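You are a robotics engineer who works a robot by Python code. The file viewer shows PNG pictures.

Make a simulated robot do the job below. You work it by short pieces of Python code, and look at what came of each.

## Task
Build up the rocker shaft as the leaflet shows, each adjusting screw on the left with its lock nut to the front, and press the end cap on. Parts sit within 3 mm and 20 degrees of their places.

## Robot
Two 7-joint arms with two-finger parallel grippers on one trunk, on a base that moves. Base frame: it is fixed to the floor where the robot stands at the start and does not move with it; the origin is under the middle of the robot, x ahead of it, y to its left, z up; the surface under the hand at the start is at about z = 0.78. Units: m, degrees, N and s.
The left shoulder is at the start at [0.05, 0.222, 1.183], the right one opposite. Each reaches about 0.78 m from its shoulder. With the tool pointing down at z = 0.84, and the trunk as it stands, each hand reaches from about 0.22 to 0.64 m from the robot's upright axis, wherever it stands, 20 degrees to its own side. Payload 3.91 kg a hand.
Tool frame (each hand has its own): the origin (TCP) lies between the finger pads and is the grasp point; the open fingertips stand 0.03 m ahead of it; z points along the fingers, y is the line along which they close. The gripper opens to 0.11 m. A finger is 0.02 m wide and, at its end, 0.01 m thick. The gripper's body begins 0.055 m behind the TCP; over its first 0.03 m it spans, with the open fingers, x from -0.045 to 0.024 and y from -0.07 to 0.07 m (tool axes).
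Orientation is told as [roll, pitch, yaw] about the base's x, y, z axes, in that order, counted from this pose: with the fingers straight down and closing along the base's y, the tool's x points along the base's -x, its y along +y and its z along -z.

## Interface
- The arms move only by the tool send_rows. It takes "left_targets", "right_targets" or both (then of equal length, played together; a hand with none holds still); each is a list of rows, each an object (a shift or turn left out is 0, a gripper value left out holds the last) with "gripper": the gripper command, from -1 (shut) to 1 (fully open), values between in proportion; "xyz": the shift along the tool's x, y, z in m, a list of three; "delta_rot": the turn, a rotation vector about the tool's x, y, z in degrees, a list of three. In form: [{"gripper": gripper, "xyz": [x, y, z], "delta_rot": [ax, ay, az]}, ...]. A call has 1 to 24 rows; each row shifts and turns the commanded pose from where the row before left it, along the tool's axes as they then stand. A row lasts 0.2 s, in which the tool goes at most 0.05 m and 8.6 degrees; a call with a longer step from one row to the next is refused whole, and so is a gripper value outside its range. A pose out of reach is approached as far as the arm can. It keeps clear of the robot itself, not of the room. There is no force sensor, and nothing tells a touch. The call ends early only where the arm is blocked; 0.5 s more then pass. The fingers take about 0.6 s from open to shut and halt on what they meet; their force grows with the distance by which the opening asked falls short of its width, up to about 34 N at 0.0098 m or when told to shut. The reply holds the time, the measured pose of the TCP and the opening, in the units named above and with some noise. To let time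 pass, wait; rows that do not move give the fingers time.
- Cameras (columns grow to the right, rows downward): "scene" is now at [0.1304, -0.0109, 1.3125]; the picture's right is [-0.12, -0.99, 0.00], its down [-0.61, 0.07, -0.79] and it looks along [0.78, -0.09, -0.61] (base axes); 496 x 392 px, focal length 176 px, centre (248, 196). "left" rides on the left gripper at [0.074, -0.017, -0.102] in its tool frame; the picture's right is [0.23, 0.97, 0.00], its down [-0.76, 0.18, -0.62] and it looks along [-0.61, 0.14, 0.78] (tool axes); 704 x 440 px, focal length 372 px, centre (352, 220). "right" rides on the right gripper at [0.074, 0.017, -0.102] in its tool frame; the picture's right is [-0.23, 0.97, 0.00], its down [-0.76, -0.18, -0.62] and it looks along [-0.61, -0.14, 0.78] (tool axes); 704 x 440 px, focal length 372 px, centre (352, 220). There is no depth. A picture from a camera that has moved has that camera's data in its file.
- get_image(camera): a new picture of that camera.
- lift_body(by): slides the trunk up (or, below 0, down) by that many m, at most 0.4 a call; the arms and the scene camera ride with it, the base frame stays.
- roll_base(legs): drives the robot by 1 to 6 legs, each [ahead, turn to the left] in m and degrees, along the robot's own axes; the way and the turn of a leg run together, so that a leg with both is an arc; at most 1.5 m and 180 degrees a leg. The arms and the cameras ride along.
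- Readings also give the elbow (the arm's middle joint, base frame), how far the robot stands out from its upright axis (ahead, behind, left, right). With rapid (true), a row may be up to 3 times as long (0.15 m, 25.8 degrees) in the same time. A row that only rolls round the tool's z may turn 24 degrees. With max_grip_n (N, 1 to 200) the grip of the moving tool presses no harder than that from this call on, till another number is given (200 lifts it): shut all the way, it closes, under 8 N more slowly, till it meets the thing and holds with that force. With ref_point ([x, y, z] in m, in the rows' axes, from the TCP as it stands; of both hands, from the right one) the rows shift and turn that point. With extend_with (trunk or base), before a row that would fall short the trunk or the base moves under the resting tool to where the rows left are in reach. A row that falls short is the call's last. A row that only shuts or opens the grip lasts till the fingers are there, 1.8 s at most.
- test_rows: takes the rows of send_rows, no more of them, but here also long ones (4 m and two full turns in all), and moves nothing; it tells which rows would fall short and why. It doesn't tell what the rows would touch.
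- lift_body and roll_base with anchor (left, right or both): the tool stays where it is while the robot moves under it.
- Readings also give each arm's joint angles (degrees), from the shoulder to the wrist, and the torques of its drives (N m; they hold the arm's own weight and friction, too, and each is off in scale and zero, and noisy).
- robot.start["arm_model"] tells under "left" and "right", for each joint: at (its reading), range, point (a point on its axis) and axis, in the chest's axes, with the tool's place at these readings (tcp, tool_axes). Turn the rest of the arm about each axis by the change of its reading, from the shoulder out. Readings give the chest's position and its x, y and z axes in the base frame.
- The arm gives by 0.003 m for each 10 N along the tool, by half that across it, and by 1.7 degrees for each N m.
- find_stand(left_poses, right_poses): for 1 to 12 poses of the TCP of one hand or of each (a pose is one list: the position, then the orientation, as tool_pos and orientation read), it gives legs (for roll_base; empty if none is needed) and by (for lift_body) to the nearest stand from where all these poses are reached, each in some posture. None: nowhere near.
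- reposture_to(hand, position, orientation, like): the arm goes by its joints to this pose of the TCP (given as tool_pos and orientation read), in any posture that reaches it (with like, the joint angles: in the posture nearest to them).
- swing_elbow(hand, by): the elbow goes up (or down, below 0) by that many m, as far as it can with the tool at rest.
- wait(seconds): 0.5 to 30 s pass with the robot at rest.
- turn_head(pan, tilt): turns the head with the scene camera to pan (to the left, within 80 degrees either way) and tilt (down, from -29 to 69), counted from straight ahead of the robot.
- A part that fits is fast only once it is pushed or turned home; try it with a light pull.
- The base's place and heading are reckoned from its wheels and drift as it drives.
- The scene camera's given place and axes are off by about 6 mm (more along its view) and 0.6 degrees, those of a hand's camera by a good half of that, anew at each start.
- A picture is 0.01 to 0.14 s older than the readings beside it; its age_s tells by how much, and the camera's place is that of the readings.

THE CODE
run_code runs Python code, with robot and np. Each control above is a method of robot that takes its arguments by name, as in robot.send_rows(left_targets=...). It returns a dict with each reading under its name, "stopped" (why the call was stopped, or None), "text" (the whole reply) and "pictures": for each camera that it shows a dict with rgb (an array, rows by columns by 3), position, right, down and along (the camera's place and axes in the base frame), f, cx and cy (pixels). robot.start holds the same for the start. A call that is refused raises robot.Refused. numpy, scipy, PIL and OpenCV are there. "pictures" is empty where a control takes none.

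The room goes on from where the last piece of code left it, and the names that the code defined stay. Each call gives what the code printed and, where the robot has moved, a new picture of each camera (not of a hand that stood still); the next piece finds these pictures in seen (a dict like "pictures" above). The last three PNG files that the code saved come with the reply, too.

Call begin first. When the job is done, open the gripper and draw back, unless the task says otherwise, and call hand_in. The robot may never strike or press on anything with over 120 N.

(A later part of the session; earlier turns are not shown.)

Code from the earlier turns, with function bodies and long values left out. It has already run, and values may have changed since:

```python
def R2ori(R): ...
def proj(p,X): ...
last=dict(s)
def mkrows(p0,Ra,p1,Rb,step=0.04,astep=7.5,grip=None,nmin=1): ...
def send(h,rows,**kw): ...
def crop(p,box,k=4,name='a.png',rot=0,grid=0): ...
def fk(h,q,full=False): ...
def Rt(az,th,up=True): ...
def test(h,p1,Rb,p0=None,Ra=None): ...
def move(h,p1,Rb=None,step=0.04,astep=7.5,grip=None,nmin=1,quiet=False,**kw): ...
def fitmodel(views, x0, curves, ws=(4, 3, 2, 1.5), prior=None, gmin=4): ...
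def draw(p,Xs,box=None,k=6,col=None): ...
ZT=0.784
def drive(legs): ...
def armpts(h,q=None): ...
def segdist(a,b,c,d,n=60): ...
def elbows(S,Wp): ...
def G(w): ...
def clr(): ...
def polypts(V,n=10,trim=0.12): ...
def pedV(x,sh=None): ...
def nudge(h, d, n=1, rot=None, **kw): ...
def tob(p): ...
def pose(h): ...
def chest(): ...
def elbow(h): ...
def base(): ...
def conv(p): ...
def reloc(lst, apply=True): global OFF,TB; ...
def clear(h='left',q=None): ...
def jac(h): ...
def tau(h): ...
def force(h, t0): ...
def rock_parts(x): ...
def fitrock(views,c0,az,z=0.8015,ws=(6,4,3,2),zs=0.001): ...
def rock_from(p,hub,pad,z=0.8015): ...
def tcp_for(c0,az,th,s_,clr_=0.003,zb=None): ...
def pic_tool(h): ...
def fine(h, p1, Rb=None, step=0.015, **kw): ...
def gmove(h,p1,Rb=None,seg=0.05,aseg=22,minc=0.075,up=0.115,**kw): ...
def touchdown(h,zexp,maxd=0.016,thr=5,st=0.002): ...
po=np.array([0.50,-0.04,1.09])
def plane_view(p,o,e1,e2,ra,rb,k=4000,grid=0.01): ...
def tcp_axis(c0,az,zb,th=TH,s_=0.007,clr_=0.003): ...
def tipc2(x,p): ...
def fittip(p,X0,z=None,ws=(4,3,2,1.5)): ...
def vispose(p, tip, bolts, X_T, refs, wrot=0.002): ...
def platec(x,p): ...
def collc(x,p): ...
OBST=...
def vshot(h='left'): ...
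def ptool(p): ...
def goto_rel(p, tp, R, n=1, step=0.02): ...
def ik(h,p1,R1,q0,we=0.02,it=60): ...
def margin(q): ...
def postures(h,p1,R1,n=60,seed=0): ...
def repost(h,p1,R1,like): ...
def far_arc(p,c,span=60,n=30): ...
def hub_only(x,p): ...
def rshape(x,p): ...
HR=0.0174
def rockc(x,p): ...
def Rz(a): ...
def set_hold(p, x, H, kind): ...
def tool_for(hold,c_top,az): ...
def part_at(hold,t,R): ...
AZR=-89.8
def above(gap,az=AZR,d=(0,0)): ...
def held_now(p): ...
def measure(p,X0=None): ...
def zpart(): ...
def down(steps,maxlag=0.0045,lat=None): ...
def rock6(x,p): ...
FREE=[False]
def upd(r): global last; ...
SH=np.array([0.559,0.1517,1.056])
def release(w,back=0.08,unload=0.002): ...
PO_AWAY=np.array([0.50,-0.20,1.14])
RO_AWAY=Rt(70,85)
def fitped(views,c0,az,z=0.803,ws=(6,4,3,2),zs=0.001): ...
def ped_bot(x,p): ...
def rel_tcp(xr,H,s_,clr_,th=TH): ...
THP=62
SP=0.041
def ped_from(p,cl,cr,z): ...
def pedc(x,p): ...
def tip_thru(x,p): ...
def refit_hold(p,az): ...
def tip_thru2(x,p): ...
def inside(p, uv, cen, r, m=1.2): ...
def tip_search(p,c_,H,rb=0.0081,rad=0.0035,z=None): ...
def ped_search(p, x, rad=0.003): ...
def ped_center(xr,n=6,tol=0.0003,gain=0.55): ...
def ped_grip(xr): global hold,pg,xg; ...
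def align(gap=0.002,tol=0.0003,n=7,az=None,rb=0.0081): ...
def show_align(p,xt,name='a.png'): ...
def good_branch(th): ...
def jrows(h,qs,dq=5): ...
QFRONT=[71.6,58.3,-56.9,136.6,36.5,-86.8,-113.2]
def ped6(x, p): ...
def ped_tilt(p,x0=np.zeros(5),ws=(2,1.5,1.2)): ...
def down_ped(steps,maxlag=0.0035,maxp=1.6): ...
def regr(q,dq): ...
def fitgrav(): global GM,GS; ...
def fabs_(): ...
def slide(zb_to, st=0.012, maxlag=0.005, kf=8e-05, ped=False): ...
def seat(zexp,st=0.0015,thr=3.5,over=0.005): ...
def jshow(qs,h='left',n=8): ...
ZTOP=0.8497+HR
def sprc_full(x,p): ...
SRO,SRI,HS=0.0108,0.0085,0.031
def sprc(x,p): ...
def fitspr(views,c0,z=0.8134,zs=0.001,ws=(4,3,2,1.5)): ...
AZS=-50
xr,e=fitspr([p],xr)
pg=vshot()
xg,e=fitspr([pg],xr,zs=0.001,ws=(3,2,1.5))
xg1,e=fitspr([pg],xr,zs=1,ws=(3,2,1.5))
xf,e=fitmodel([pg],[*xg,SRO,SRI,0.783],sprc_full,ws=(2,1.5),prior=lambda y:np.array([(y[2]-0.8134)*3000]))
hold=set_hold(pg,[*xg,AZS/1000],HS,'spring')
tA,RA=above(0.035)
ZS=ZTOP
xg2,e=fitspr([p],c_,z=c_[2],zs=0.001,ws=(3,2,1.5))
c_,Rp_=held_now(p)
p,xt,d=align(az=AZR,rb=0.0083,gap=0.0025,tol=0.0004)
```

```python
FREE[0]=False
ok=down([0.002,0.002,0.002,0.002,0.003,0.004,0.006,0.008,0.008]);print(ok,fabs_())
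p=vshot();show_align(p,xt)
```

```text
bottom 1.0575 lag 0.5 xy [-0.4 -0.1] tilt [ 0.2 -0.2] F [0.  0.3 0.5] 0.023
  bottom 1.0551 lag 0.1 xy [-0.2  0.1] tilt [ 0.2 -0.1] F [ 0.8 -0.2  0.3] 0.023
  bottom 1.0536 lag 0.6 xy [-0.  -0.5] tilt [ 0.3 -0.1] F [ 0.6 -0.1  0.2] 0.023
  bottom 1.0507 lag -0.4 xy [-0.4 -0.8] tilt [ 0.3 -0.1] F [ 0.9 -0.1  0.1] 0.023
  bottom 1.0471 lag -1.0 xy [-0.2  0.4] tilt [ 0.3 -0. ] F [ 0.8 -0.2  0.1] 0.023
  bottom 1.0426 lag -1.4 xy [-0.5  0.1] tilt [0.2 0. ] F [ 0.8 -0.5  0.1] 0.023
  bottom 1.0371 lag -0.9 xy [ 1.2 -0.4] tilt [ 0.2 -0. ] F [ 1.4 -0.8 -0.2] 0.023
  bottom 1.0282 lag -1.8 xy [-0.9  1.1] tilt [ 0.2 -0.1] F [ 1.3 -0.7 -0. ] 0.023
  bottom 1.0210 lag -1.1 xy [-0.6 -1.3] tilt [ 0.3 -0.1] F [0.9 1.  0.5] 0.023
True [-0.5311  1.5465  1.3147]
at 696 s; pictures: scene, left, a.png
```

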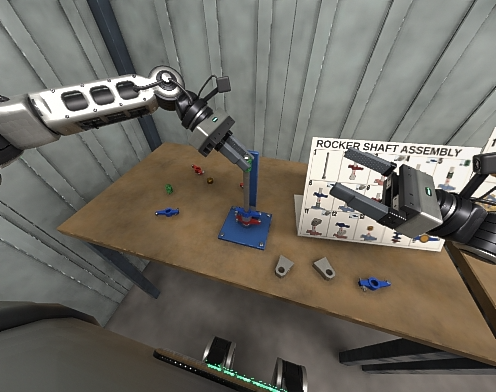

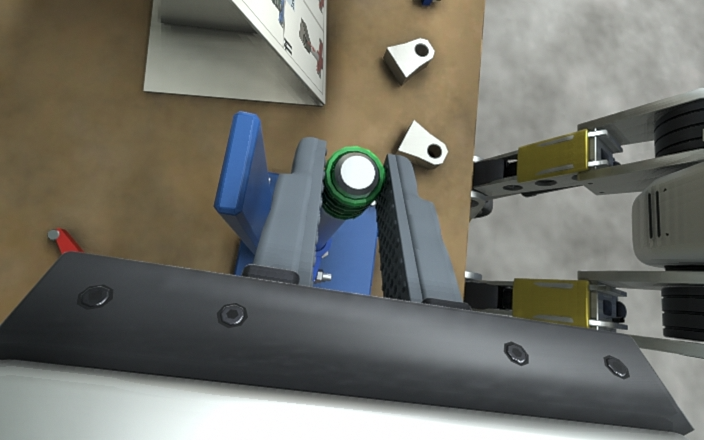

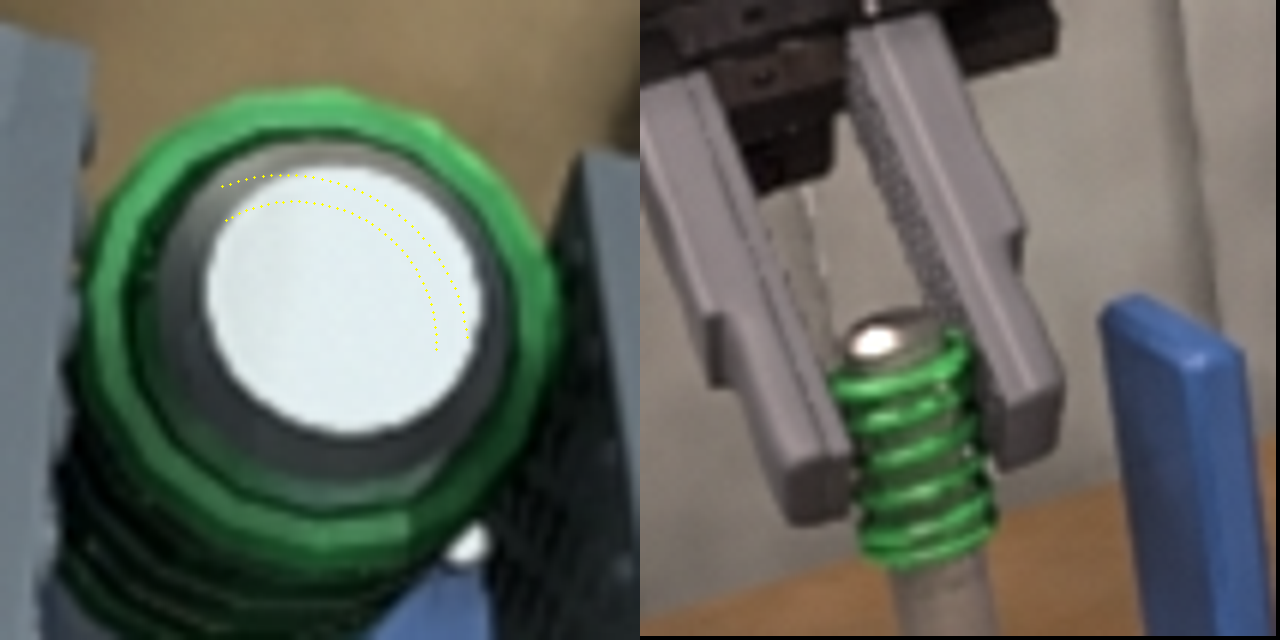

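```python
ok=slide(ZS+0.006);print(ok)
if ok: zb=seat(ZS);print(zb)
```

```text
bottom 1.0090 lag 0.0 xy [-0.   0.4] F [-0.8  1.4  1.2] 0.023 
  bottom 0.9962 lag -0.8 xy [-0.9  0.5] F [0.4 1.  0.7] 0.023 
  bottom 0.9849 lag 0.7 xy [-0.5 -0.8] F [-0.4  1.2  0.8] 0.023 
  bottom 0.9731 lag 0.2 xy [-0.1 -0.2] F [-0.4  0.5  1. ] 0.023 
  bottom 0.9610 lag -0.1 xy [0.5 0.3] F [-0.8  1.1  1. ] 0.023 
  bottom 0.9490 lag -0.1 xy [-0.6  0.5] F [-0.6  1.1  1. ] 0.023 
  bottom 0.9367 lag -0.3 xy [-0.4 -0.4] F [-1.1  1.7  1.7] 0.023 
  bottom 0.9229 lag -1.8 xy [-1.2 -0.2] F [-1.   1.5  1.6] 0.023 
  bottom 0.9107 lag -0.1 xy [0.2 0.2] F [-1.   1.1  1.3] 0.023 
  bottom 0.8998 lag 1.1 xy [-0.2  0.3] F [-0.2  0.7  0.7] 0.023 
  bottom 0.8871 lag -0.7 xy [-0.3 -0.4] F [-1.3  1.4  1.8] 0.023 
  bottom 0.8756 lag 0.5 xy [ 0.3 -0.1] F [-1.   1.2  1.2] 0.023 
  bottom 0.8738 lag 0.7 xy [-0.7  0.1] F [-0.8  1.3  1.3] 0.023 
True
  seat: bottom 0.8705 (3.4 mm over) [-0.5  0.7  0.7]
  seat: bottom 0.8705 (3.4 mm over) [-0.7  1.3  1.6]
  seat: bottom 0.8685 (1.4 mm over) [-0.4  1.1  1.8]
  seat: bottom 0.8687 (1.6 mm over) [-1.3  1.   5.1]
0.8686834235827016
at 710 s; pictures: scene, left
```

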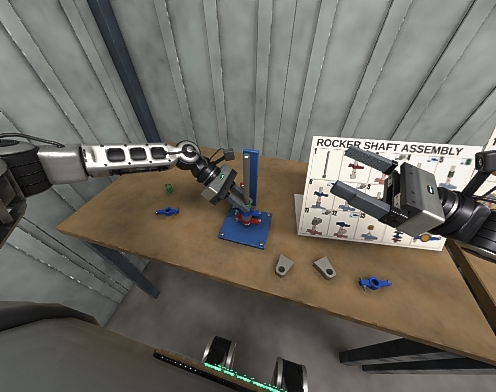

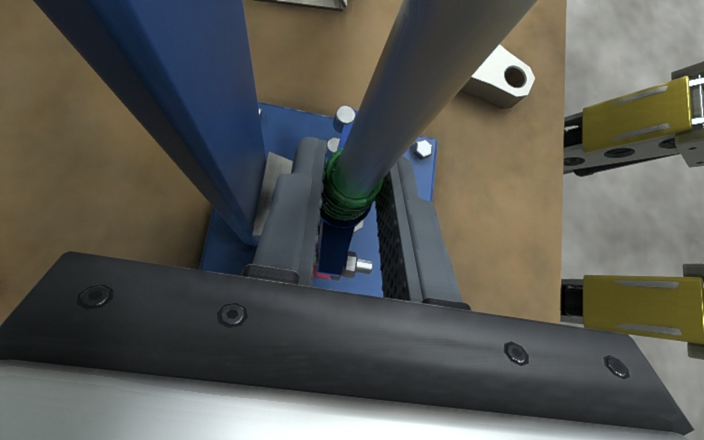

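```python
release(0.032)
ZTOP=0.8996
p=vshot();u,v=proj(p,[SH[0],SH[1],0.87]).astype(int)
crop(p,(u-100,v-80,u+100,v+80),4,'a.png')
print(pose('left')[0],last['left_joint angles'])
send('left',[{'gripper':G(0.052)}])
# reach checks for blue1
b1=[0.53,0.425]
for az,th in ((100,50),(100,35),(100,20),(100,0),(-80,0),(-80,20)):
    tp,Rg=tcp_for(b1,az,th,0.007 if th>40 else 0.003);ps=postures('left',tp,Rg,20);print(az,th,[(round(m[0]),m[1].tolist()) for m in ps[:3]])
```

```text
open 0.0318
[0.5558 0.2209 0.959 ] [79.2, 61.0, -88.8, 96.1, -48.6, 59.2, -72.4]
100 50 [(14, [20.0, -6.0, 7.0, 86.0, 120.0, 101.0, 79.0]), (9, [20.0, -1.0, 1.0, 86.0, -54.0, -106.0, -98.0]), (9, [20.0, -0.0, 0.0, 86.0, -52.0, -106.0, -97.0])]
100 35 [(9, [56.0, 49.0, -76.0, 92.0, 45.0, -106.0, -40.0]), (8, [22.0, -3.0, 10.0, 92.0, -44.0, -107.0, -105.0]), (2, [21.0, 7.0, 1.0, 92.0, 149.0, 113.0, 83.0])]
100 20 [(22, [57.0, 57.0, -74.0, 94.0, 58.0, -93.0, -44.0]), (2, [36.0, -21.0, 44.0, 94.0, 123.0, 94.0, 52.0]), (0, [37.0, -23.0, 46.0, 94.0, 122.0, 93.0, 51.0])]
100 0 [(36, [51.0, 65.0, -66.0, 92.0, 74.0, -79.0, -57.0]), (26, [32.0, 59.0, -38.0, 92.0, -116.0, 89.0, 119.0]), (6, [39.0, -12.0, 49.0, 92.0, 142.0, 109.0, 47.0])]
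-80 0 [(9, [20.0, 39.0, -9.0, 92.0, -138.0, 106.0, -73.0]), (8, [42.0, -15.0, 53.0, 92.0, -42.0, -106.0, 45.0]), (7, [43.0, -16.0, 54.0, 92.0, -44.0, -105.0, 44.0])]
-80 20 [(49, [55.0, 71.0, -74.0, 84.0, -79.0, 66.0, -75.0]), (45, [44.0, 69.0, -58.0, 84.0, -84.0, 70.0, -75.0]), (13, [17.0, 41.0, 1.0, 84.0, -120.0, 102.0, -81.0])]
at 714 s; pictures: scene, left, a.png
```

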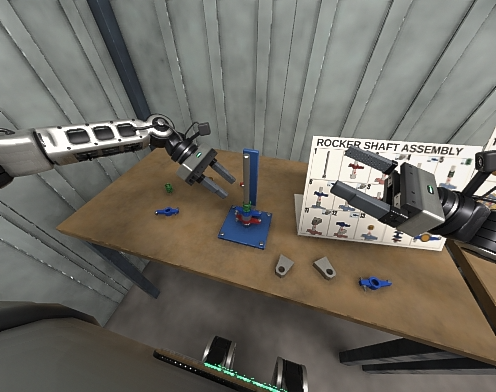

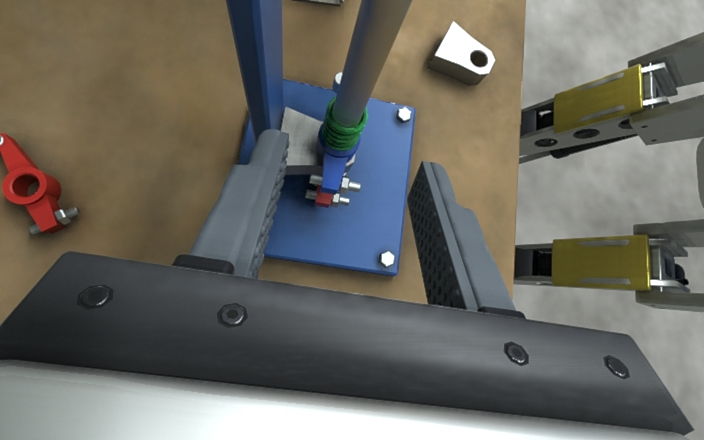

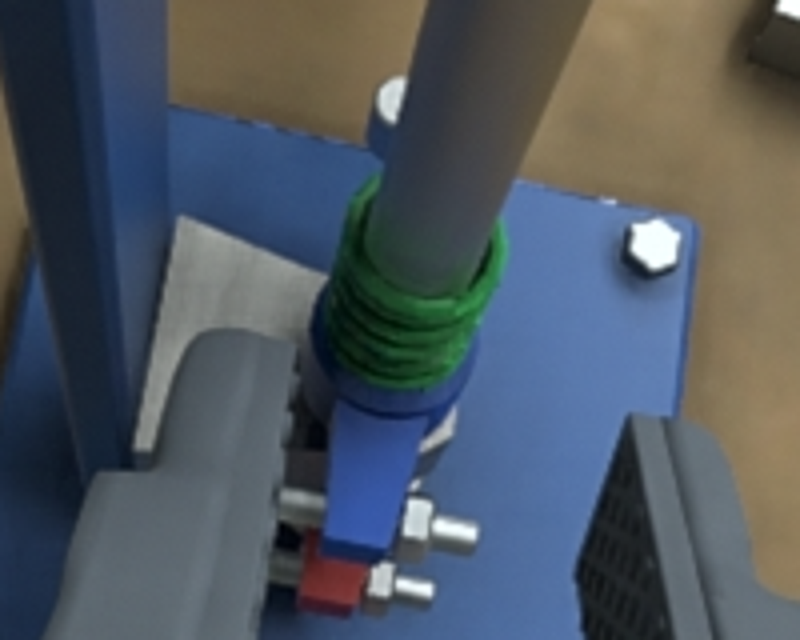

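```python
Qa=ik('left',[0.53,0.36,0.95],Rt(-80,20),last['left_joint angles'])
Qb=ik('left',[0.53,0.425,0.89],Rt(100,0),[51,65,-66,92,-106,79,123]);print(Qa,Qb)
jshow([Qa,Qb],n=5)
print(ik('left',[0.56,0.36,0.82],Rt(-45,0),[51,65,-66,92,-106,79,-20]))
```

```text
[ 92.8562  73.1761 -97.591  101.6114 -73.6508  73.3369 -55.9192] [  57.602    68.4128  -62.3552   97.2094 -101.6478   88.5999  124.9371]
[0.551 0.246 0.954] z [ 0.   -0.69 -0.72] x [ 0.02 -0.72  0.69] (0.216, 'fore', 'plateL')
[0.546 0.273 0.952] z [ 0.02 -0.61 -0.79] x [ 0.04 -0.79  0.61] (0.231, 'fore', 'plateL')
[0.541 0.302 0.95 ] z [ 0.03 -0.53 -0.85] x [ 0.07 -0.85  0.53] (0.246, 'fore', 'plateL')
[0.536 0.331 0.949] z [ 0.04 -0.43 -0.9 ] x [ 0.11 -0.89  0.44] (0.262, 'fore', 'plateL')
[0.53 0.36 0.95] z [ 0.06 -0.34 -0.94] x [ 0.16 -0.93  0.34] (0.277, 'fore', 'plateL')
[0.532 0.37  0.938] z [ 0.05 -0.27 -0.96] x [ 0.7  -0.68  0.22] (0.271, 'fore', 'plateL')
[0.533 0.382 0.926] z [ 0.04 -0.2  -0.98] x [ 0.98 -0.16  0.07] (0.266, 'fore', 'plateL')
[0.534 0.395 0.914] z [ 0.03 -0.13 -0.99] x [ 0.9   0.44 -0.03] (0.263, 'fore', 'plateL')
[0.533 0.409 0.902] z [ 0.02 -0.07 -1.  ] x [ 0.46  0.89 -0.05] (0.263, 'fore', 'plateL')
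[0.53  0.425 0.89 ] z [ 0. -0. -1.] x [-0.17  0.98  0.  ] (0.265, 'fore', 'plateL')
[  54.5572   54.9187  -66.8104   90.4041 -109.6579   83.5047  -13.6593]
at 714 s; pictures: none, as the robot has not moved
```

```python
rows,pts=jrows('left',[Qa,Qb],7);send('left',rows)
p=vshot();print(pose('left')[0],last['left_joint angles'])
```

```text
[0.5325 0.4269 0.8903] [88.3, 69.9, -102.3, 96.8, -92.4, 75.9, 126.5]
at 725 s; pictures: scene, left
```

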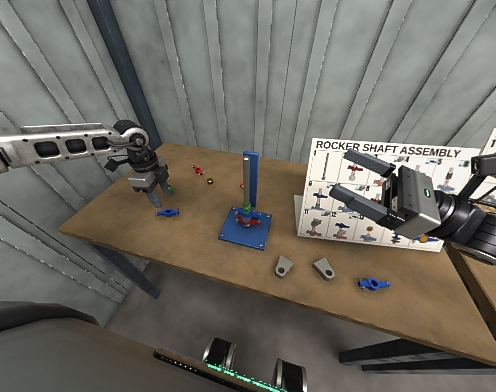

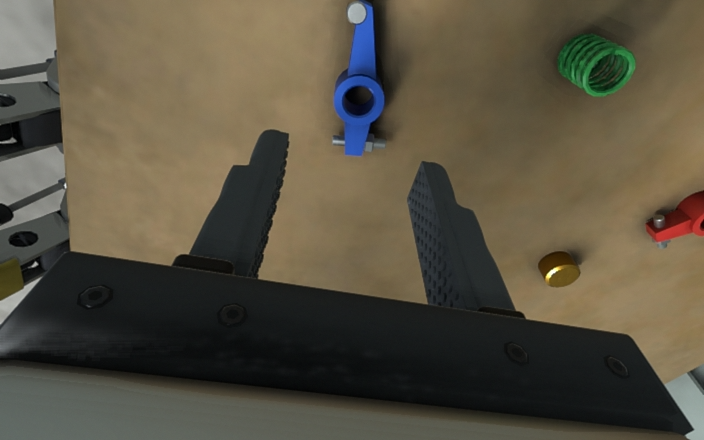

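```python
def vgrip_rock(p,hub,pad,th=0,s_=0.0,flip=False):
    h,az=rock_from(p,hub,pad);xr,e=fitrock([p],h,az,z=0.8);print(xr,e)
    for dz in (0.03,0.012,0):
        tp,Rg=tcp_for(xr,xr[3]*1000+(180 if flip else 0),th,s_)
        goto_rel(p,tp+[0,0,dz],Rg,2)
        p=vshot();xr,e=fitrock([p],xr[:3],xr[3]*1000,z=0.8);print(xr,e)
    tp,Rg=tcp_for(xr,xr[3]*1000+(180 if flip else 0),th,s_);d=tp-ptool(p)[0];print('to go (tool)',Rg.T@d*1000)
    return p,xr,Rg.T@d
p,xr,d=vgrip_rock(p,(359,99),(357,13))
draw(p,[k[0] for k in rockc(xr,p)]).save('a.png')
```

```text
[0.5346 0.4315 0.8    0.1082] 0.09116576451427799
[0.5353 0.4314 0.7999 0.1096] 0.17570537795507604
[0.5351 0.4319 0.7981 0.1096] 0.13091449915151457
[0.5344 0.4317 0.7997 0.1091] 0.18176458244869553
to go (tool) [0.7596 0.3958 1.5337]
at 729 s; pictures: scene, left, a.png
```

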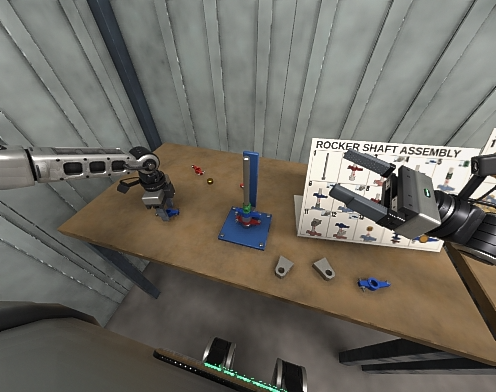

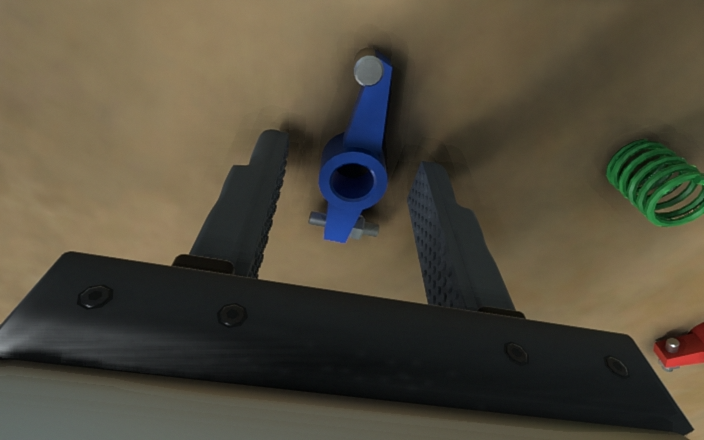

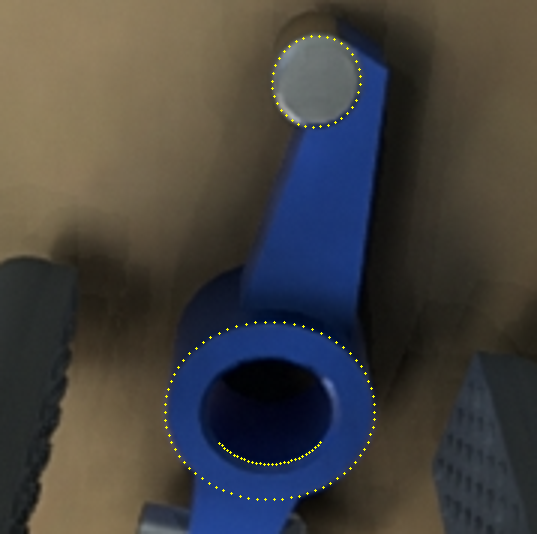

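```python
def roll_to(h,p1,daz,n=None):
    # turn about the vertical by daz while shifting to p1 (long turns allowed)
    p0,Ra=pose(h);n=n or max(1,int(np.ceil(abs(daz)/60)));rows=[];pa=p0;Rp=Ra
    for i in range(1,n+1):
        pb=p0+(np.array(p1)-p0)*i/n;Rb=Rz(daz*i/n)@Ra;rows+=mkrows(pa,Rp,pb,Rb,0.03,8);pa,Rp=pb,Rb
    return rows
FREE[0]=False
send('left',[{'gripper':G(0.034)}]);send('left',[{'gripper':-1}],max_grip_n=18)
print(last['left_opening']);zg=pic_tool('left')[0][2]
nudge('left',[0,0,0.03],4);FREE[0]=True
rows=roll_to('left',[0.57,0.39,zg+0.03],-169);print(len(rows),robot.test_rows(left_targets=rows[:24])['text'])
send('left',rows);print(pose('left')[0],last['left_joint angles'],last['left_opening'])
z=pic_tool('left')[0][2];nudge('left',[0,0,zg+0.006-z],3)
FREE[0]=False
print(seat.__name__,touchdown('left',zg),zg)
```

```text
0.0265
24 every row is in reach
[0.5708 0.3925 0.8484] [82.7, 58.7, -102.9, 87.3, -93.2, 69.9, -30.4] 0.0265
  z 0.8217 lag -1.3 [-0.3 -0.3  0.7]
  z 0.8199 lag -1.2 [-0.1 -0.1  0.5]
  z 0.8181 lag -0.9 [-0.3 -0.1  0.3]
  z 0.8186 lag 1.6 [ 0.  -0.3  3.7]
  z 0.8178 lag 2.7 [-2.7  0.5 10. ]
seat True 0.8184127562369505
at 742 s; pictures: scene, left
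```

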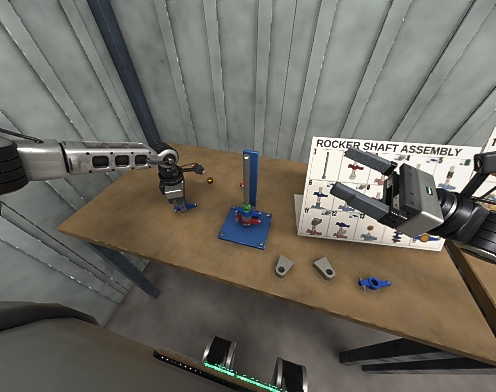

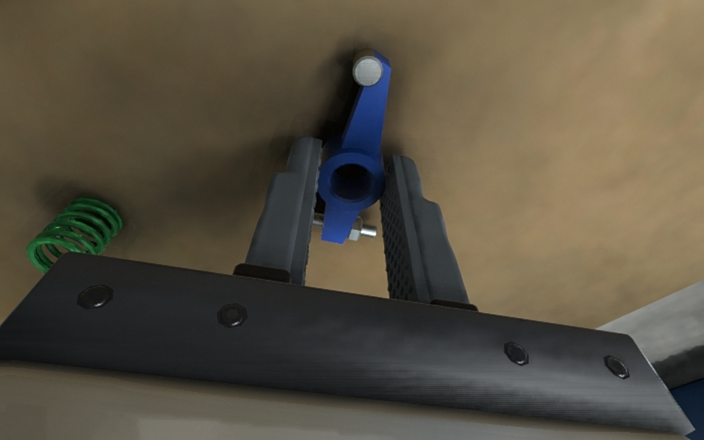

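```python
nudge('left',[0,0,0.002]);send('left',[{'gripper':G(0.052)}])
p=vshot();xr,e=fitrock([p],[0.571,0.392],-60,z=0.8);print(xr,e)
nudge('left',[0,0,0.04],3);FREE[0]=True
def approach_rock(xr,hi=0.045):
    tp,Rg=tcp_axis(xr,xr[3]*1000,ZT)
    print(test('left',tp+[0,0,hi],Rg));gmove('left',tp+[0,0,hi],Rg,seg=0.1,aseg=30)
    for dz in (0.012,0):
        p=vshot();xr,e=fitrock([p],xr[:3],xr[3]*1000,z=0.8);print(xr,e)
        tp,Rg=tcp_axis(xr,xr[3]*1000,ZT);goto_rel(p,tp+[0,0,dz],Rg,2)
    for i in range(3):
        p=vshot();xr,e=fitrock([p],xr[:3],xr[3]*1000,z=0.8);tp,Rg=tcp_axis(xr,xr[3]*1000,ZT);d=tp-ptool(p)[0];print(xr,e,'to go (tool)',Rg.T@d*1000)
        if np.linalg.norm(d)<0.0013 or i==2: break
        goto_rel(p,ptool(p)[0]+0.7*d,Rg,1)
    draw(p,[k[0] for k in rockc(xr,p)]).save('a.png');return p,xr
def grip_rock(xr):
    global hold
    FREE[0]=False
    send('left',[{'gripper':G(0.034)}]);send('left',[{'gripper':-1}],max_grip_n=15)
    pg=vshot();xg,e=fitrock([pg],xr[:3],xr[3]*1000,z=0.8,zs=1,ws=(3,2,1.5));print(last['left_opening'],xg,e)
    hold=set_hold(pg,xg,HR,'rock');print(hold['t'],hold['R'][:,2])
    draw(pg,[k[0] for k in rockc(xg,pg)]).save('a.png')
p,xr=approach_rock(xr)
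```

```text
[ 0.571   0.3921  0.799  -0.0599] 0.10958998555770968
every row is in reach
left at [0.5628 0.4063 0.8595] err mm [-0.2  0.4  0.6] deg [-0.29 -0.09 -0.35] open 0.0526 q [58.9, 75.5, -84.7, 82.2, -36.1, 46.8, -89.3]
   min clearance (0.307, 'fore', 'plateL') elbow [0.2315 0.5408 1.1061]
[ 0.5702  0.3917  0.7984 -0.061 ] 0.07254746009494331
[ 0.57    0.3911  0.7987 -0.0606] 0.131320245989953
[ 0.5699  0.3921  0.7986 -0.0603] 0.11095698363775827 to go (tool) [0.0643 1.1786 0.5827]
[ 0.5703  0.3912  0.7992 -0.0603] 0.13447173557760211 to go (tool) [-0.8468 -0.2888  0.4735]
at 751 s; pictures: scene, left, a.png
```

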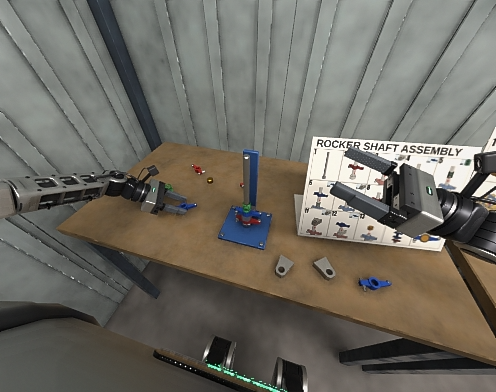

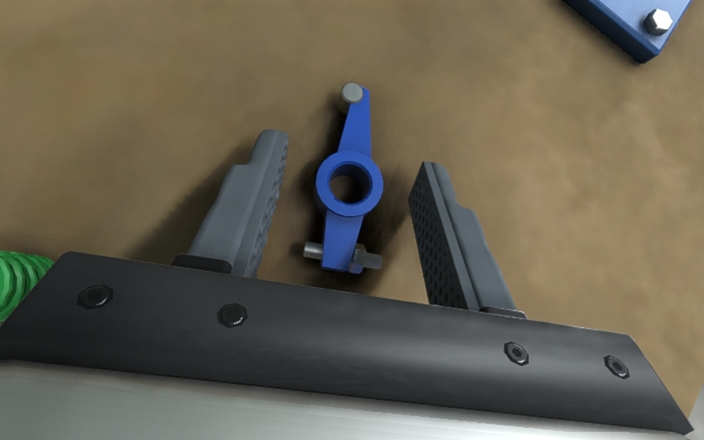

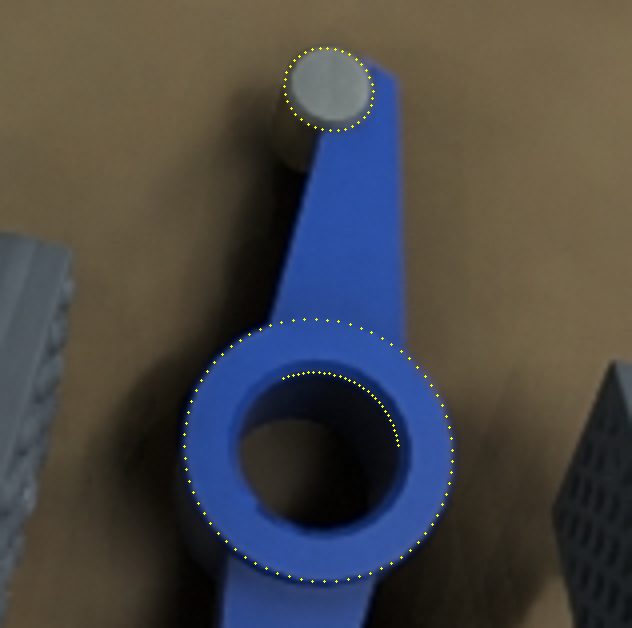

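```python
grip_rock(xr)
def carry_side(ZS):
    nudge('left',[0,0,0.02],3);FREE[0]=True;nudge('left',[0,0,0.08],3)
    tA,RA=above(0.035)
    if not gmove('left',tA+[0,0.12,0],RA,seg=0.12,aseg=30): return False
    move('left',tA,RA)
    print(test('left',*above(ZS-SH[2])));return True
def align_rock():
    p=vshot();c_,Rp_=held_now(p)
    xg2,e=fitrock([p],c_,AZR,z=c_[2],zs=1,ws=(3,2,1.5));print('hold check mm',(xg2[:3]-c_)*1000,xg2[3]*1000,e,last['left_opening'])
    if np.linalg.norm(xg2[:3]-c_)>0.0012: print('moved in the grip');return None
    goto_rel(p,*above(0.006),2)
    p,xt,d=align(az=AZR);show_align(p,xt);return d
ZS=ZTOP
if carry_side(ZS): d=align_rock()
```

```text
0.0265 [ 0.5715  0.391   0.7979 -0.0608] 0.11993315468379748
[-0.0021 -0.0002  0.0228] [ 0.7642 -0.0022 -0.645 ]
left at [0.5579 0.2908 1.1279] err mm [-0.7  3.   3.2] deg [0.23 0.06 0.21] open 0.0265 q [91.0, 64.8, -73.8, 88.3, -45.3, 84.6, -62.1]
   min clearance (0.331, 'fore', 'plateL') elbow [0.2933 0.5207 1.1672]
left at [0.5577 0.1654 1.125 ] err mm [-0.9 -2.3  0.3] deg [-0.07 -0.01 -0.41] open 0.0265 q [91.7, 53.5, -75.6, 98.0, -50.9, 70.0, -47.6]
every row is in reach
hold check mm [-0.0774  0.1657  0.4905] -89.90494013405083 0.10101008301132633 0.0265
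align d mm [ 0.85 -0.25 -2.83] rot [ 0.03 -0.08 -0.06] score 1.83 tip [0.5595 0.152  1.056 ]
align d mm [ 0.8  -0.3  -0.87] rot [ 0.12  0.02 -0.02] score 1.83 tip [0.5596 0.1514 1.056 ]
align d mm [-0.5  -0.2  -1.88] rot [ 0.06 -0.11  0.08] score 1.86 tip [0.5588 0.1521 1.056 ]
align d mm [0.65 0.35 0.78] rot [0.17 0.07 0.05] score 1.80 tip [0.5598 0.1505 1.056 ]
align d mm [-0.25 -0.2  -0.17] rot [ 0.21 -0.05 -0.12] score 1.82 tip [0.5591 0.1514 1.056 ]
align d mm [-0.3  -0.25 -0.17] rot [ 0.21 -0.05 -0.13] score 1.86 tip [0.5592 0.1515 1.056 ]
align d mm [-0.6   1.05 -0.03] rot [ 0.15 -0.08 -0.03] score 1.84 tip [0.5585 0.151  1.056 ]
at 767 s; pictures: scene, left, a.png
```

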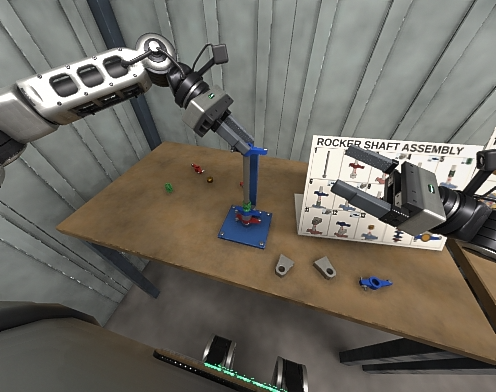

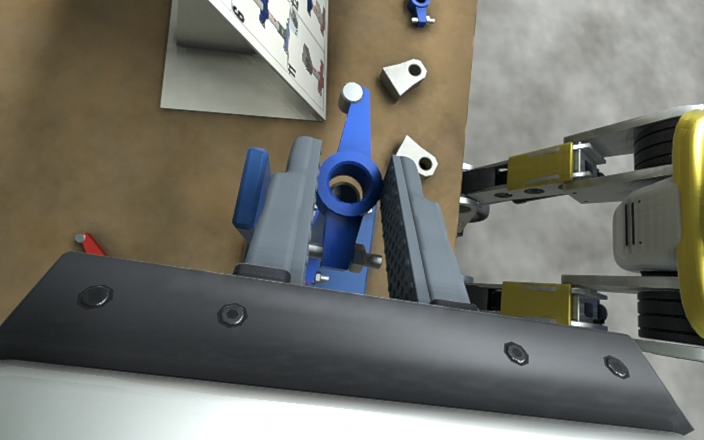

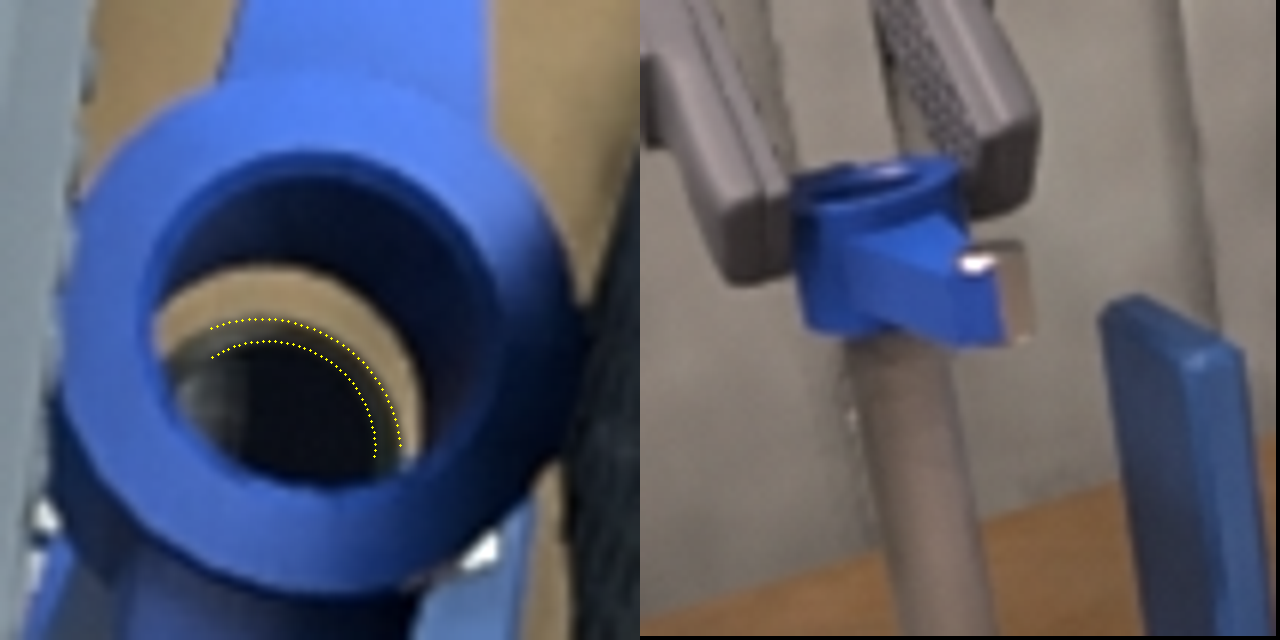

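```python
p,xt,d=align(az=AZR,tol=0.00045);show_align(p,xt)
if np.linalg.norm(d[:2])<0.00055:
    FREE[0]=False
    ok=down([0.002,0.002,0.002,0.002,0.003,0.004,0.006,0.008]);print(ok,fabs_())
```

```text
align d mm [-0.55  1.1   0.07] rot [ 0.15 -0.09 -0.02] score 1.85 tip [0.5585 0.1511 1.056 ]
align d mm [0.75 0.75 1.51] rot [ 0.11 -0.06  0.01] score 1.75 tip [0.5589 0.1517 1.056 ]
align d mm [-0.2  -0.9  -0.62] rot [ 0.13 -0.12  0.07] score 1.84 tip [0.5601 0.1507 1.056 ]
align d mm [-0.35  0.55  0.06] rot [ 0.08 -0.01  0.03] score 1.86 tip [0.5587 0.1524 1.056 ]
align d mm [ 0.8  -0.25 -0.07] rot [ 0.11  0.03 -0.05] score 1.79 tip [0.5594 0.1523 1.056 ]
align d mm [ 0.7  -0.2  -0.05] rot [ 0.11  0.04 -0.05] score 1.78 tip [0.5593 0.1524 1.056 ]
align d mm [-0.5  -1.2  -2.95] rot [ 0.1   0.05 -0.04] score 1.86 tip [0.5591 0.1503 1.056 ]
at 773 s; pictures: scene, a.png
```

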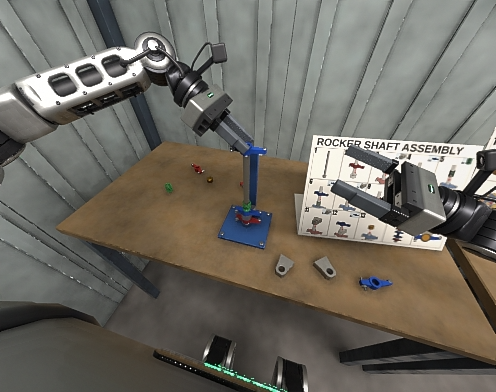

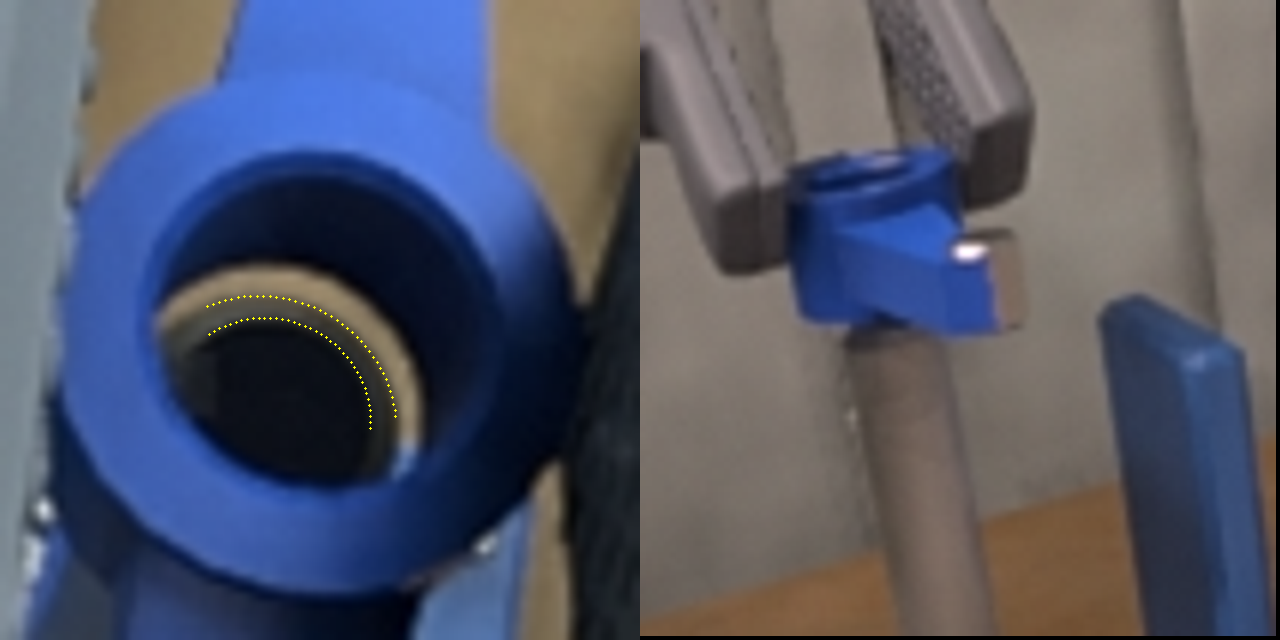

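```python
p,xt,d=align(az=AZR,tol=0.0005,n=12);show_align(p,xt)
if np.linalg.norm(d[:2])<0.00055:
    FREE[0]=False
    ok=down([0.002,0.002,0.002,0.002,0.003,0.004,0.006,0.008]);print(ok,fabs_())
```

```text
align d mm [-0.5  -1.2  -2.95] rot [ 0.1   0.05 -0.04] score 1.89 tip [0.559  0.1503 1.056 ]
align d mm [0.1  0.45 0.69] rot [ 0.01 -0.08 -0.03] score 1.79 tip [0.5577 0.152  1.056 ]
  bottom 1.0552 lag 0.1 xy [-0.3  0.2] tilt [0.1 0.1] F [ 1.2 -1.4  0.1] 0.0265
  bottom 1.0535 lag 0.4 xy [ 0.2 -0.9] tilt [0. 0.] F [ 1.  -1.3  0.1] 0.0265
  bottom 1.0506 lag -0.6 xy [ 0.2 -1.1] tilt [0.1 0.1] F [ 1.  -0.8 -0.1] 0.0265
  bottom 1.0484 lag -0.7 xy [-0.4 -0.4] tilt [0.2 0.1] F [ 1.4 -1.7  0.3] 0.0265
  bottom 1.0464 lag 0.3 xy [-0.9 -0.1] tilt [-0.   0.1] F [ 1.2 -1.6  0.2] 0.0265
  bottom 1.0417 lag -0.4 xy [-0.2 -1.1] tilt [0.  0.2] F [ 2.4 -2.3 -0.4] 0.0265
  bottom 1.0359 lag -0.2 xy [-0.4 -1. ] tilt [0.2 0.2] F [ 2.1 -2.3 -0.4] 0.0265
  bottom 1.0272 lag -1.0 xy [-1.  -0.6] tilt [-0.   0.1] F [1.9 0.  0.5] 0.0265
True [0.8251 1.3297 0.1452]
at 780 s; pictures: scene, left, a.png
```

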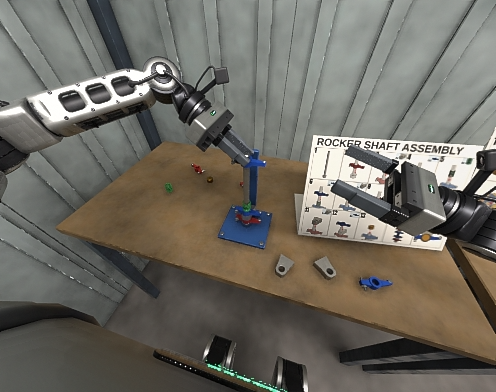

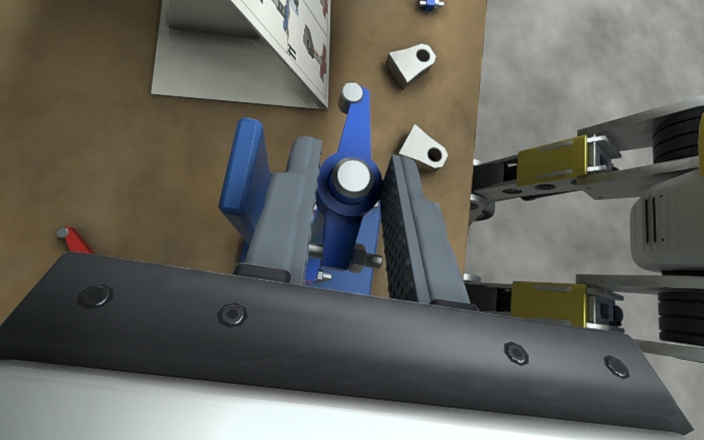

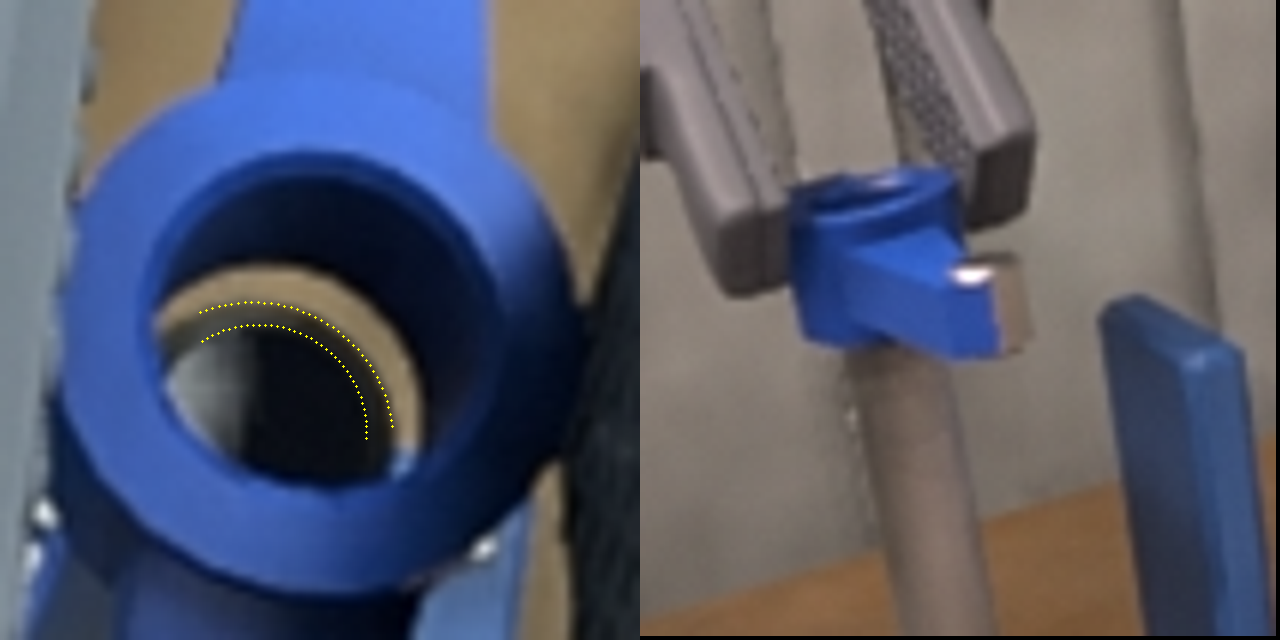

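```python
def finish_part(ZS,w=0.034):
    ok=slide(ZS+0.006);print(ok)
    if not ok: return None
    zb=seat(ZS);print(zb)
    if zb is None or abs(zb-ZS)>0.0028: return None
    release(w)
    p=vshot();u,v=proj(p,[SH[0],SH[1],ZS]).astype(int)
    crop(p,(u-100,v-80,u+100,v+80),4,'a.png');return zb
zb=finish_part(ZS)
```

```text
bottom 1.0146 lag -0.5 xy [-0.8 -0.7] F [-0.   0.1 -0.8] 0.0265 
  bottom 1.0023 lag -0.3 xy [-0.8 -0.5] F [-0.3  0.3 -0.6] 0.0265 
  bottom 0.9901 lag -0.2 xy [-0.3 -0.2] F [-1.   1.2  0.7] 0.0265 
  bottom 0.9797 lag 1.6 xy [-0.4 -0.8] F [-1.   0.9 -0.3] 0.0265 
  bottom 0.9674 lag -0.3 xy [-0.2  0.3] F [-0.7  0.4 -0.4] 0.0265 
  bottom 0.9540 lag -1.5 xy [ 0.3 -0.3] F [-1.   1.1  0.1] 0.0265 
  bottom 0.9413 lag -0.6 xy [-0.2 -0.7] F [-1.3  1.5  0.8] 0.0265 
  bottom 0.9312 lag 1.8 xy [-0.2 -0.3] F [-0.9  1.3  0.2] 0.0265 
  bottom 0.9185 lag -0.6 xy [-0.8 -1.4] F [-0.4  1.3  0.3] 0.0265 
  bottom 0.9057 lag -0.8 xy [-0.4 -1.2] F [-1.1  1.5  0.5] 0.0265 
True
  seat: bottom 0.9056 (6.0 mm over) [-0.9  1.5  0.5]
  seat: bottom 0.9028 (3.2 mm over) [-0.8  1.2  0.1]
  seat: bottom 0.9013 (1.7 mm over) [-0.2  0.9 -0.1]
  seat: bottom 0.8996 (0.0 mm over) [-0.9  1.1  0.1]
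  seat: bottom 0.8994 (-0.2 mm over) [-0.1 -0.   0.3]
  seat: bottom 0.8994 (-0.2 mm over) [-1.3  1.4  4.6]
0.8993792138410474
open 0.0361
at 797 s; pictures: scene, left, a.png
```

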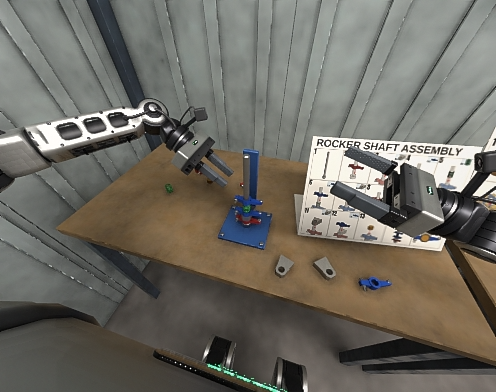

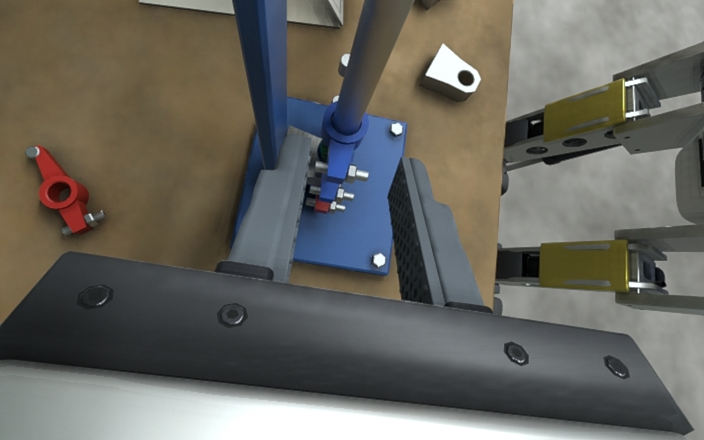

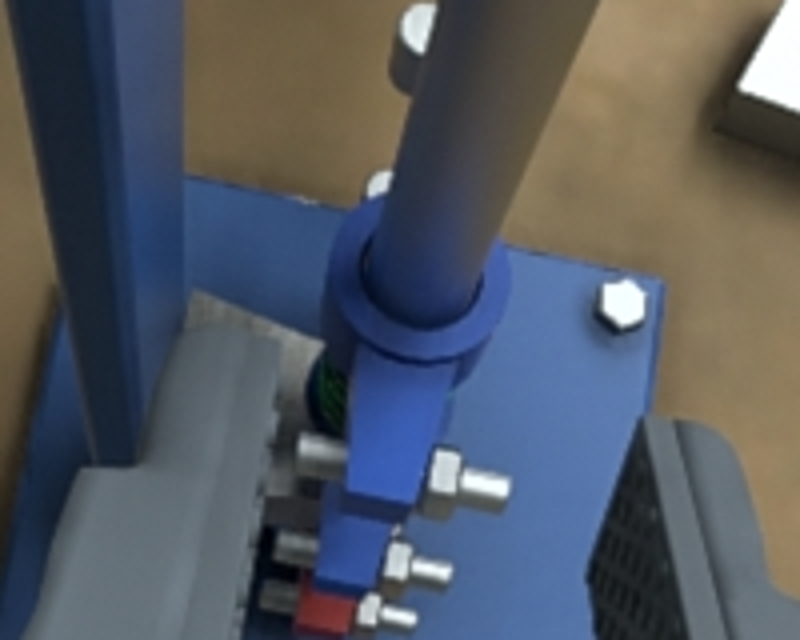

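```python
ZTOP=0.8994+HR
print(OBST,PO_AWAY,R2ori(RO_AWAY),po)
for c0,az in (([0.60,0.40],0),([0.58,0.42],0),([0.56,0.45],-10),([0.52,0.59],-10)):
    tp,Rg=tcp_for(c0,az,THP,SP,0.002);print(c0,az,[ik('left',tp+[0,0,dz],Rg,QFRONT).round() if ik('left',tp+[0,0,dz],Rg,QFRONT) is not None else None for dz in (0,0.1)])
```

```text
{'shaft': ([0.559, 0.153, 0.8], [0.559, 0.153, 1.06]), 'plateL': ([0.601, 0.172, 0.8], [0.601, 0.172, 1.05]), 'plateR': ([0.601, 0.134, 0.8], [0.601, 0.134, 1.05]), 'leaftop': (array([0.718, 0.017, 1.045]), array([ 0.772, -0.4  ,  1.045])), 'leafleft': (array([0.718, 0.017, 1.045]), [0.568, -0.012, 0.784])} [ 0.5  -0.2   1.14] [  -0.   85. -110.] [ 0.5  -0.04  1.09]
[0.6, 0.4] 0 [array([ 32.,  67., -68.,  99., -19., -30., -82.]), array([  41.,   77.,  -66.,  113.,    5.,  -34., -100.])]
[0.58, 0.42] 0 [array([ 30.,  71., -68., 101., -25., -28., -75.]), array([ 40.,  82., -67., 114.,   1., -31., -94.])]
[0.56, 0.45] -10 [array([ 21.,  77., -61.,  97., -58., -13., -46.]), array([ 45.,  90., -75., 110., -12., -11., -84.])]
[0.52, 0.59] -10 [array([  88.,   80., -147.,   75.,   66.,   34., -152.]), array([  57.,   97.,  -92.,   89.,   19.,   19., -115.])]
at 797 s; pictures: none, as the robot has not moved
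```

```python
HPTS=[((x,y,z),0.0) for x in(-0.045,0.024) for y in(-0.07,-0.035,0,0.035,0.07) for z in(-0.055,-0.085)]+[((0,y,z),0.012) for y in(-0.03,0.03) for z in(0.025,0,-0.03)]+[((0.074,-0.017,-0.102),0.03),((0.045,-0.01,-0.13),0.03)]+[((0,0,z),0.055) for z in(-0.11,-0.15,-0.2,-0.25)]
HP_=np.array([a for a,b in HPTS]);HR_=np.array([b for a,b in HPTS])
def ptseg(P,a,b):
    a=np.array(a,float);b=np.array(b,float);s=np.clip((P-a)@(b-a)/((b-a)@(b-a)),0,1);return np.linalg.norm(P-a-s[:,None]*(b-a),axis=1)
def obst_d(P):
    d={'shaft':ptseg(P,[SH[0],SH[1],0.8],SH)-0.008}
    bx=lambda lo,hi:np.linalg.norm(np.maximum(0,np.maximum(np.array(lo)-P,P-np.array(hi))),axis=1)
    d['plate']=bx([0.596,0.132,0.78],[0.607,0.172,1.047]);d['stack']=bx([0.535,0.10,0.78],[0.596,0.19,ZTOP])
    d['leaf']=np.min([ptseg(P,np.array([0.568,-0.012,0.784])*(1-s)+s*np.array([0.718,0.017,1.045]),np.array([0.62,-0.43,0.784])*(1-s)+s*np.array([0.772,-0.4,1.045])) for s in np.linspace(0,1,15)],axis=0)
    return d
def hclear(t,R):
    P=np.array(t)+HP_@R.T;d={k:float((v-HR_).min()) for k,v in obst_d(P).items()};k=min(d,key=d.get);return round(d[k],3),k
def jcheck(qs,h='left',n=10,verbose=False):
    q0=np.array(last[h+'_joint angles'],float);c_,C=chest()
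    for q1 in qs:
        q1=np.array(q1,float);hs=[];cs=[];zs=[]
        for i in range(1,n+1):
            q=q0+(q1-q0)*i/n;p1,Rb=fk(h,q);R=C@Rb;t=c_+C@p1;hs.append(hclear(t,R));cs.append(clear(h,q));zs.append(t[2])
            if verbose: print('   ',np.round(t,3),hs[-1],cs[-1])
        print(np.round(q1),np.round(t,3),'hand',min(hs),'arm',min(cs),'zmin %.3f'%min(zs),'elbow',np.round(armpts(h,q1)[0][3],2));q0=q1
move('right',PO_AWAY,RO_AWAY)
send('left',[{'gripper':G(0.06)}])
q=last['left_joint angles'];print(q)
Qa=ik('left',[0.47,0.30,1.0],Rt(-90,20),q)
Qb=ik('left',[0.41,0.20,0.98],Rt(-90,0),Qa)
Qc=ik('left',[0.41,0.04,0.95],Rt(-80,0),Qb)
Qd=ik('left',[0.445,0.02,0.90],Rt(-20,0),Qc)
jcheck([Qa,Qb,Qc,Qd])
for m in postures('left',[0.45,0.02,0.82],Rt(-20,0),30)[:10]: print(m,clear('left',m[1]))
```

```text
right at [ 0.5017 -0.1995  1.1399] err mm [ 1.7  0.5 -0.1] deg [-0.12 -0.04  0.04] open 0.1101 q [85.6, 94.1, -84.7, 118.9, -7.2, 44.3, -84.0]
[75.0, 61.6, -77.4, 97.6, -52.9, 64.4, -65.8]
[ 89.  76. -83. 119. -73.  82. -48.] [0.47 0.3  1.  ] hand (0.03, 'plate') arm (0.215, 'fore', 'plateL') zmin 0.992 elbow [0.24 0.54 1.15]
[ 92.  52. -88. 135. -86.  92.  -8.] [0.41 0.2  0.98] hand (0.069, 'shaft') arm (0.186, 'fore', 'shaft') zmin 0.980 elbow [0.35 0.48 1.16]
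[ 89.  16. -92. 119. -92.  89.  21.] [0.41 0.04 0.95] hand (0.062, 'shaft') arm (0.157, 'fore', 'shaft') zmin 0.950 elbow [0.45 0.33 1.15]
[ 83.  13. -95. 108. -98.  86.  75.] [0.445 0.02  0.9  ] hand (0.062, 'stack') arm (0.12, 'fore', 'shaft') zmin 0.900 elbow [0.45 0.31 1.11]
(34.06834825484594, array([  77.,   11., -104.,  101., -106.,   77.,   72.]), array([0.44, 0.3 , 1.08])) (0.112, 'fore', 'shaft')
(32.12313524439806, array([  83.,    9., -110.,  101., -101.,   70.,   74.]), array([0.45, 0.29, 1.11])) (0.109, 'fore', 'shaft')
(21.753801998072362, array([  60.,   12.,  -86.,  101.,   61.,  -93., -114.]), array([0.41, 0.31, 1.  ])) (0.126, 'fore', 'shaft')
(16.81525283617208, array([  54.,   12.,  -80.,  101.,   56.,  -98., -117.]), array([0.4 , 0.3 , 0.98])) (0.131, 'fore', 'shaft')
(9.600953862942617, array([ 109.,   -8., -137.,  101.,  -75.,   39.,   73.]), array([0.44, 0.21, 1.23])) (0.133, 'fore', 'shaft')
at 798 s; pictures: scene, right, left
```

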